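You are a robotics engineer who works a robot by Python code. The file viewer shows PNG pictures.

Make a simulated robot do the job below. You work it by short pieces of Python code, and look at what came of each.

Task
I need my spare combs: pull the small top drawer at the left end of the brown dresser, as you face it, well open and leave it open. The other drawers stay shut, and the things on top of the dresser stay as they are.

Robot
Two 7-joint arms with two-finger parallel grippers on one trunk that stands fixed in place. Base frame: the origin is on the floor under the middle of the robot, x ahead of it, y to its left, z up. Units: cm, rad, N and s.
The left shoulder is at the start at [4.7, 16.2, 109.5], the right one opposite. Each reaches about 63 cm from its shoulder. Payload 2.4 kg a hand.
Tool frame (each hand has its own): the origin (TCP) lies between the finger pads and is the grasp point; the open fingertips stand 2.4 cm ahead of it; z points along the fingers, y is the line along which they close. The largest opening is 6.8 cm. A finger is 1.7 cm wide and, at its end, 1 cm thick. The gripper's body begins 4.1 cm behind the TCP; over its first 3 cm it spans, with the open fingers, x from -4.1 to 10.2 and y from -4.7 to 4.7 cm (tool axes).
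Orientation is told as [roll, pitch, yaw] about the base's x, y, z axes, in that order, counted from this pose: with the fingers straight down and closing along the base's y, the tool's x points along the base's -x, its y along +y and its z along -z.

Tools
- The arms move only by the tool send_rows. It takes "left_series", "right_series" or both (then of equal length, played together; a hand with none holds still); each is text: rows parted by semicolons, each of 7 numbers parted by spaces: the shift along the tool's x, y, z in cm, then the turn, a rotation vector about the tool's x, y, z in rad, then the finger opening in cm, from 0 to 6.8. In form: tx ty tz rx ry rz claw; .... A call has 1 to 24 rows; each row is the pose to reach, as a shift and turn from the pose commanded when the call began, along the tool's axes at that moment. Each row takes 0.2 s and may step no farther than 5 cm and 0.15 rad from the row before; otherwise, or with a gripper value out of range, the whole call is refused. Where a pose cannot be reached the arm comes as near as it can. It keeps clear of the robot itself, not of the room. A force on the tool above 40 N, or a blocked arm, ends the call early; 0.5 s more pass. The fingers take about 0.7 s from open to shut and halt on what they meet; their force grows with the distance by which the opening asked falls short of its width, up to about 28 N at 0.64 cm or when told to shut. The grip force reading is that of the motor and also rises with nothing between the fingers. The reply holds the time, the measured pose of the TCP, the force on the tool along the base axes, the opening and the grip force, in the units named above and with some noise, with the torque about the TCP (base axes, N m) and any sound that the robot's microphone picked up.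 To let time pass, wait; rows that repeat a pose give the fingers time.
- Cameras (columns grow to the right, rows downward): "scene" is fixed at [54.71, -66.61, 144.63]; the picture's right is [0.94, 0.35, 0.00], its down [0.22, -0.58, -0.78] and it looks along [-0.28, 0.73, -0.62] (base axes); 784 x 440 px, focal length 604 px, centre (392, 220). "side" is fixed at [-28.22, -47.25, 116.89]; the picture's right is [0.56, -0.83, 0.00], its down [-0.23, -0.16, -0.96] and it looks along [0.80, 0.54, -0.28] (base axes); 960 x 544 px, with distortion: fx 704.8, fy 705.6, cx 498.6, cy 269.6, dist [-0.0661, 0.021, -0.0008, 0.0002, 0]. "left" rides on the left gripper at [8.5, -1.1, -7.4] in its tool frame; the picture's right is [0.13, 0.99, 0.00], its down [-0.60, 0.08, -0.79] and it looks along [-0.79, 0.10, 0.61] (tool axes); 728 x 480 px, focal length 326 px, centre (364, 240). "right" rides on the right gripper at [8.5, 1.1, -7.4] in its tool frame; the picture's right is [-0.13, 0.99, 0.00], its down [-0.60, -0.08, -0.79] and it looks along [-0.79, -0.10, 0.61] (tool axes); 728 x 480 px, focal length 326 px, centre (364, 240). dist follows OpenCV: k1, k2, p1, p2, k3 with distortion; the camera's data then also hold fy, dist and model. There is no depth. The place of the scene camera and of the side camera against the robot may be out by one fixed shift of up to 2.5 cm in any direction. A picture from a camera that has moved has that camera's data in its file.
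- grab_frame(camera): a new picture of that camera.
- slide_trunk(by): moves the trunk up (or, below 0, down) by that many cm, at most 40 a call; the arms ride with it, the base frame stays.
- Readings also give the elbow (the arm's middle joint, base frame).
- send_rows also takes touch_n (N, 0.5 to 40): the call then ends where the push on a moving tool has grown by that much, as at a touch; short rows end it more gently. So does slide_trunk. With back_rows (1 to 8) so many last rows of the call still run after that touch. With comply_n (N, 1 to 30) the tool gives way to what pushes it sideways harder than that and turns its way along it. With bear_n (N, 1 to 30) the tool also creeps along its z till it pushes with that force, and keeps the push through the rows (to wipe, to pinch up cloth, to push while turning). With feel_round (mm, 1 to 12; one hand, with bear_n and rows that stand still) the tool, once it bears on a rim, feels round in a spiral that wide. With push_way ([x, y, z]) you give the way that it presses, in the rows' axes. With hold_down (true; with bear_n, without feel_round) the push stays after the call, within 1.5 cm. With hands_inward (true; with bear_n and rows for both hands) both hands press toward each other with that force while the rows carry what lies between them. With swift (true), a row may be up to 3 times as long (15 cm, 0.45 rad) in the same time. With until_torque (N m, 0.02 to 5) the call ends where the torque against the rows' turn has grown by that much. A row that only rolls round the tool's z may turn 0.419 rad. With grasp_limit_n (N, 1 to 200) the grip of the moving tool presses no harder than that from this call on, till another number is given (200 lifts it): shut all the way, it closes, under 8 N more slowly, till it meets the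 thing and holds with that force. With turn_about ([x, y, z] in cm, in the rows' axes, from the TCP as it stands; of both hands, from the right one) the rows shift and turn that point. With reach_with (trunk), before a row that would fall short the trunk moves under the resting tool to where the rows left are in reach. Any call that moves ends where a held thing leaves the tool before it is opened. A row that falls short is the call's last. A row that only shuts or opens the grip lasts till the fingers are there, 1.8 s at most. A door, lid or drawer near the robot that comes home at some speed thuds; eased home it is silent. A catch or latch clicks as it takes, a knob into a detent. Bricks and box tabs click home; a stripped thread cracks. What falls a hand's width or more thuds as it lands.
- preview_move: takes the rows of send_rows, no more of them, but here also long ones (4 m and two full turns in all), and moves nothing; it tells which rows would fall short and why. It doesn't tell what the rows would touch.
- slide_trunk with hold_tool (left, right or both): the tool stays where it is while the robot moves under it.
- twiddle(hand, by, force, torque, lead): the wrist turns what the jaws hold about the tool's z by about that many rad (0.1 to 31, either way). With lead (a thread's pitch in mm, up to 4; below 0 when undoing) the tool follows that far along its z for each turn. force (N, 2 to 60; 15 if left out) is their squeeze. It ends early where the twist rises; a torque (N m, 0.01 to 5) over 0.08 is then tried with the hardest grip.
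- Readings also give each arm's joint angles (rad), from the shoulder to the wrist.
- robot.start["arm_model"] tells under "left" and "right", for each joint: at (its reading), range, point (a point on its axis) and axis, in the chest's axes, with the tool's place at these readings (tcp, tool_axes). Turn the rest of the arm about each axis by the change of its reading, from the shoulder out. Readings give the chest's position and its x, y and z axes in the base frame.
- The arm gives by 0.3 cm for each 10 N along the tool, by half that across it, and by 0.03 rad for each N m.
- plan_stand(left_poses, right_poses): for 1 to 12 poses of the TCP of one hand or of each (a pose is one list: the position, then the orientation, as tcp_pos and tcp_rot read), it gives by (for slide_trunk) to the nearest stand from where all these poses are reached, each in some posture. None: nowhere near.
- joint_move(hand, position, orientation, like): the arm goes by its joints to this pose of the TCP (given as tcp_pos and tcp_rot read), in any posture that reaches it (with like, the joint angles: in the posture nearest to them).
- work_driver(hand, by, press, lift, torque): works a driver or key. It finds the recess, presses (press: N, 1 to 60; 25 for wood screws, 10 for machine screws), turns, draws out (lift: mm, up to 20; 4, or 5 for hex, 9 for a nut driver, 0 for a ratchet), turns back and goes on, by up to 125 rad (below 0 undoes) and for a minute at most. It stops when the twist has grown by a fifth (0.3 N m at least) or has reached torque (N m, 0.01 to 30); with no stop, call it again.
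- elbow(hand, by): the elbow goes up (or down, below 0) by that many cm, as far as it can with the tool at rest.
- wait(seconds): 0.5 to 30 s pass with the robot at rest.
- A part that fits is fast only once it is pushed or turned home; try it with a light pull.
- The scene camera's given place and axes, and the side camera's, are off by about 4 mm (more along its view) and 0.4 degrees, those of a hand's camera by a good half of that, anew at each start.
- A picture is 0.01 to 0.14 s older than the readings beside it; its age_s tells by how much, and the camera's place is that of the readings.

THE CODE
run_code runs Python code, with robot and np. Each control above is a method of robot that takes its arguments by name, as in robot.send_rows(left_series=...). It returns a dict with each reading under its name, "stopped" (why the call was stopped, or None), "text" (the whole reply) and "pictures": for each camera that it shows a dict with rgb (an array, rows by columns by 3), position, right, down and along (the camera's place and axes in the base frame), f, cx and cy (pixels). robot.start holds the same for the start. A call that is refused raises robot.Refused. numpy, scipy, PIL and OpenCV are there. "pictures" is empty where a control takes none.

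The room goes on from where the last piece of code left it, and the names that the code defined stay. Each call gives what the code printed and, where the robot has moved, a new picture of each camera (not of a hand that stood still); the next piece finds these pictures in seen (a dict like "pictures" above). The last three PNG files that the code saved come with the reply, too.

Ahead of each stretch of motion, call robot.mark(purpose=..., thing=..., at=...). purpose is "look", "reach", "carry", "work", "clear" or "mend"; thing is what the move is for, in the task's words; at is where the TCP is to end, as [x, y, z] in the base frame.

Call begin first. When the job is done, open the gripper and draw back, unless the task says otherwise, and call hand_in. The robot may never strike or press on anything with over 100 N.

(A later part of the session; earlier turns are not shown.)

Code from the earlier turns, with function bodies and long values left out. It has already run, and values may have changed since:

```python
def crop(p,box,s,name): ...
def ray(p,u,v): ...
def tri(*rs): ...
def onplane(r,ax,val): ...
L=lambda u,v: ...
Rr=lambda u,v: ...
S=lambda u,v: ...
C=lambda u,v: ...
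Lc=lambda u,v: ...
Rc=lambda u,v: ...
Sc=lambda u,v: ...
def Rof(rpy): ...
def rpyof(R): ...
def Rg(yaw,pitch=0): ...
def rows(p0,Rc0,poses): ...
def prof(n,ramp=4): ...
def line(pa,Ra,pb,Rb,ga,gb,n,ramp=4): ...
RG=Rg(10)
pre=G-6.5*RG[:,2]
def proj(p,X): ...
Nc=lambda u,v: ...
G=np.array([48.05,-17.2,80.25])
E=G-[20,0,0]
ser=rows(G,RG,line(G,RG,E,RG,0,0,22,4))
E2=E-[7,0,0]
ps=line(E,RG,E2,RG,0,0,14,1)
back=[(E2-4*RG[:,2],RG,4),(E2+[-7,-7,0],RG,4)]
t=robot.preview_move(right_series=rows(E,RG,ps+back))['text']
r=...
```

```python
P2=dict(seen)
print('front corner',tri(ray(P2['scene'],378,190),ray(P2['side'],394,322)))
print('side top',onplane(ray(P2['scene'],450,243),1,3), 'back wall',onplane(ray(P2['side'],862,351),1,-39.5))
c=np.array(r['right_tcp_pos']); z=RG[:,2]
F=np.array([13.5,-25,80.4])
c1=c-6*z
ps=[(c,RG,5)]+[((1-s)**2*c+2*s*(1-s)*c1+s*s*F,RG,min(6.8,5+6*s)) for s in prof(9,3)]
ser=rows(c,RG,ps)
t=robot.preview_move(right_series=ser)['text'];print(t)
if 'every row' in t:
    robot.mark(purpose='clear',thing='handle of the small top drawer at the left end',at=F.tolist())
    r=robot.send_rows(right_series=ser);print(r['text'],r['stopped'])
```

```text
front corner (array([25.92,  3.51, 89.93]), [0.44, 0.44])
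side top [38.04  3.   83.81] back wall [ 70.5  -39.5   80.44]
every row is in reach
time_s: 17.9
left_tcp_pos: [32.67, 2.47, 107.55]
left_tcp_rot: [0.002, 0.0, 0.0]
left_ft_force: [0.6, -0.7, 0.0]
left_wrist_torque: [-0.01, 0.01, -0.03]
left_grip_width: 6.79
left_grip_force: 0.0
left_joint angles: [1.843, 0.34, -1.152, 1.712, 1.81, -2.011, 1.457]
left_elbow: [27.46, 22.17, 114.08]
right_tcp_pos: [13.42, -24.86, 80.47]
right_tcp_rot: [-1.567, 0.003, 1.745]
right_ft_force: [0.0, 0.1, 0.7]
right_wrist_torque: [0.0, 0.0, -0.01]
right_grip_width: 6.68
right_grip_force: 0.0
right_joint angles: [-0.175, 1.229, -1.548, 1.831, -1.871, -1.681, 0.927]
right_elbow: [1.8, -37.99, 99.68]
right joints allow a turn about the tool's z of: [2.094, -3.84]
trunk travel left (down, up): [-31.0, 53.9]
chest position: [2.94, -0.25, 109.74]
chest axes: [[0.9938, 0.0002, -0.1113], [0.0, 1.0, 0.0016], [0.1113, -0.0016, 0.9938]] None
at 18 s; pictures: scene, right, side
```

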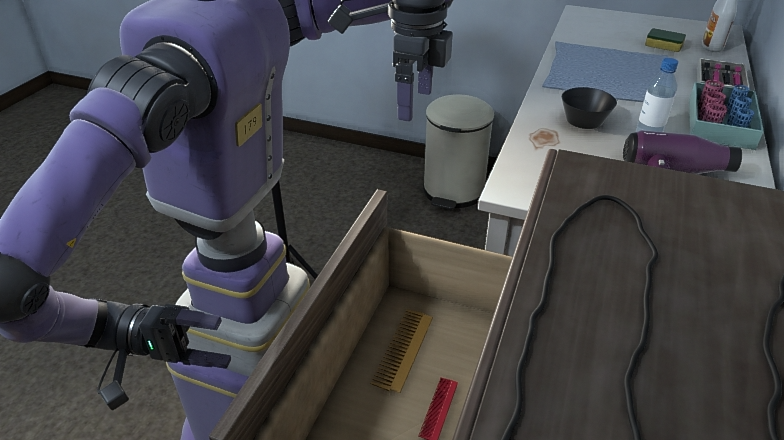

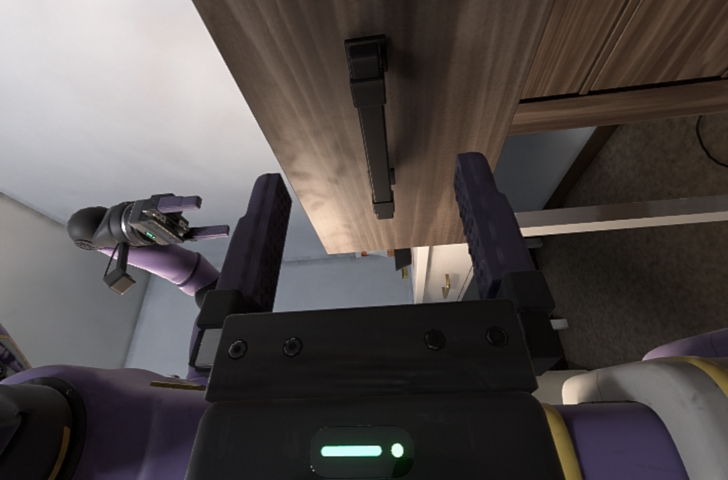

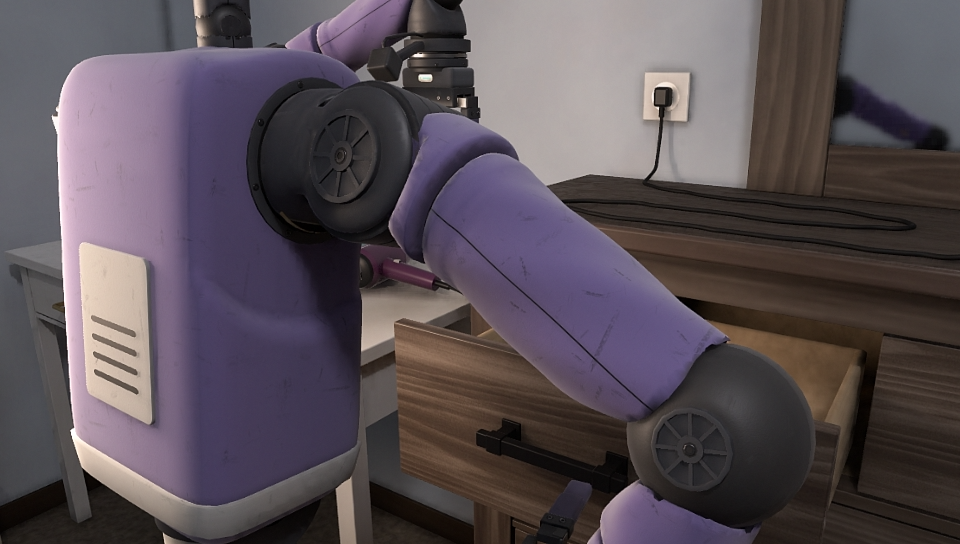

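Request:
hand_in()

```text
Handed in.
```

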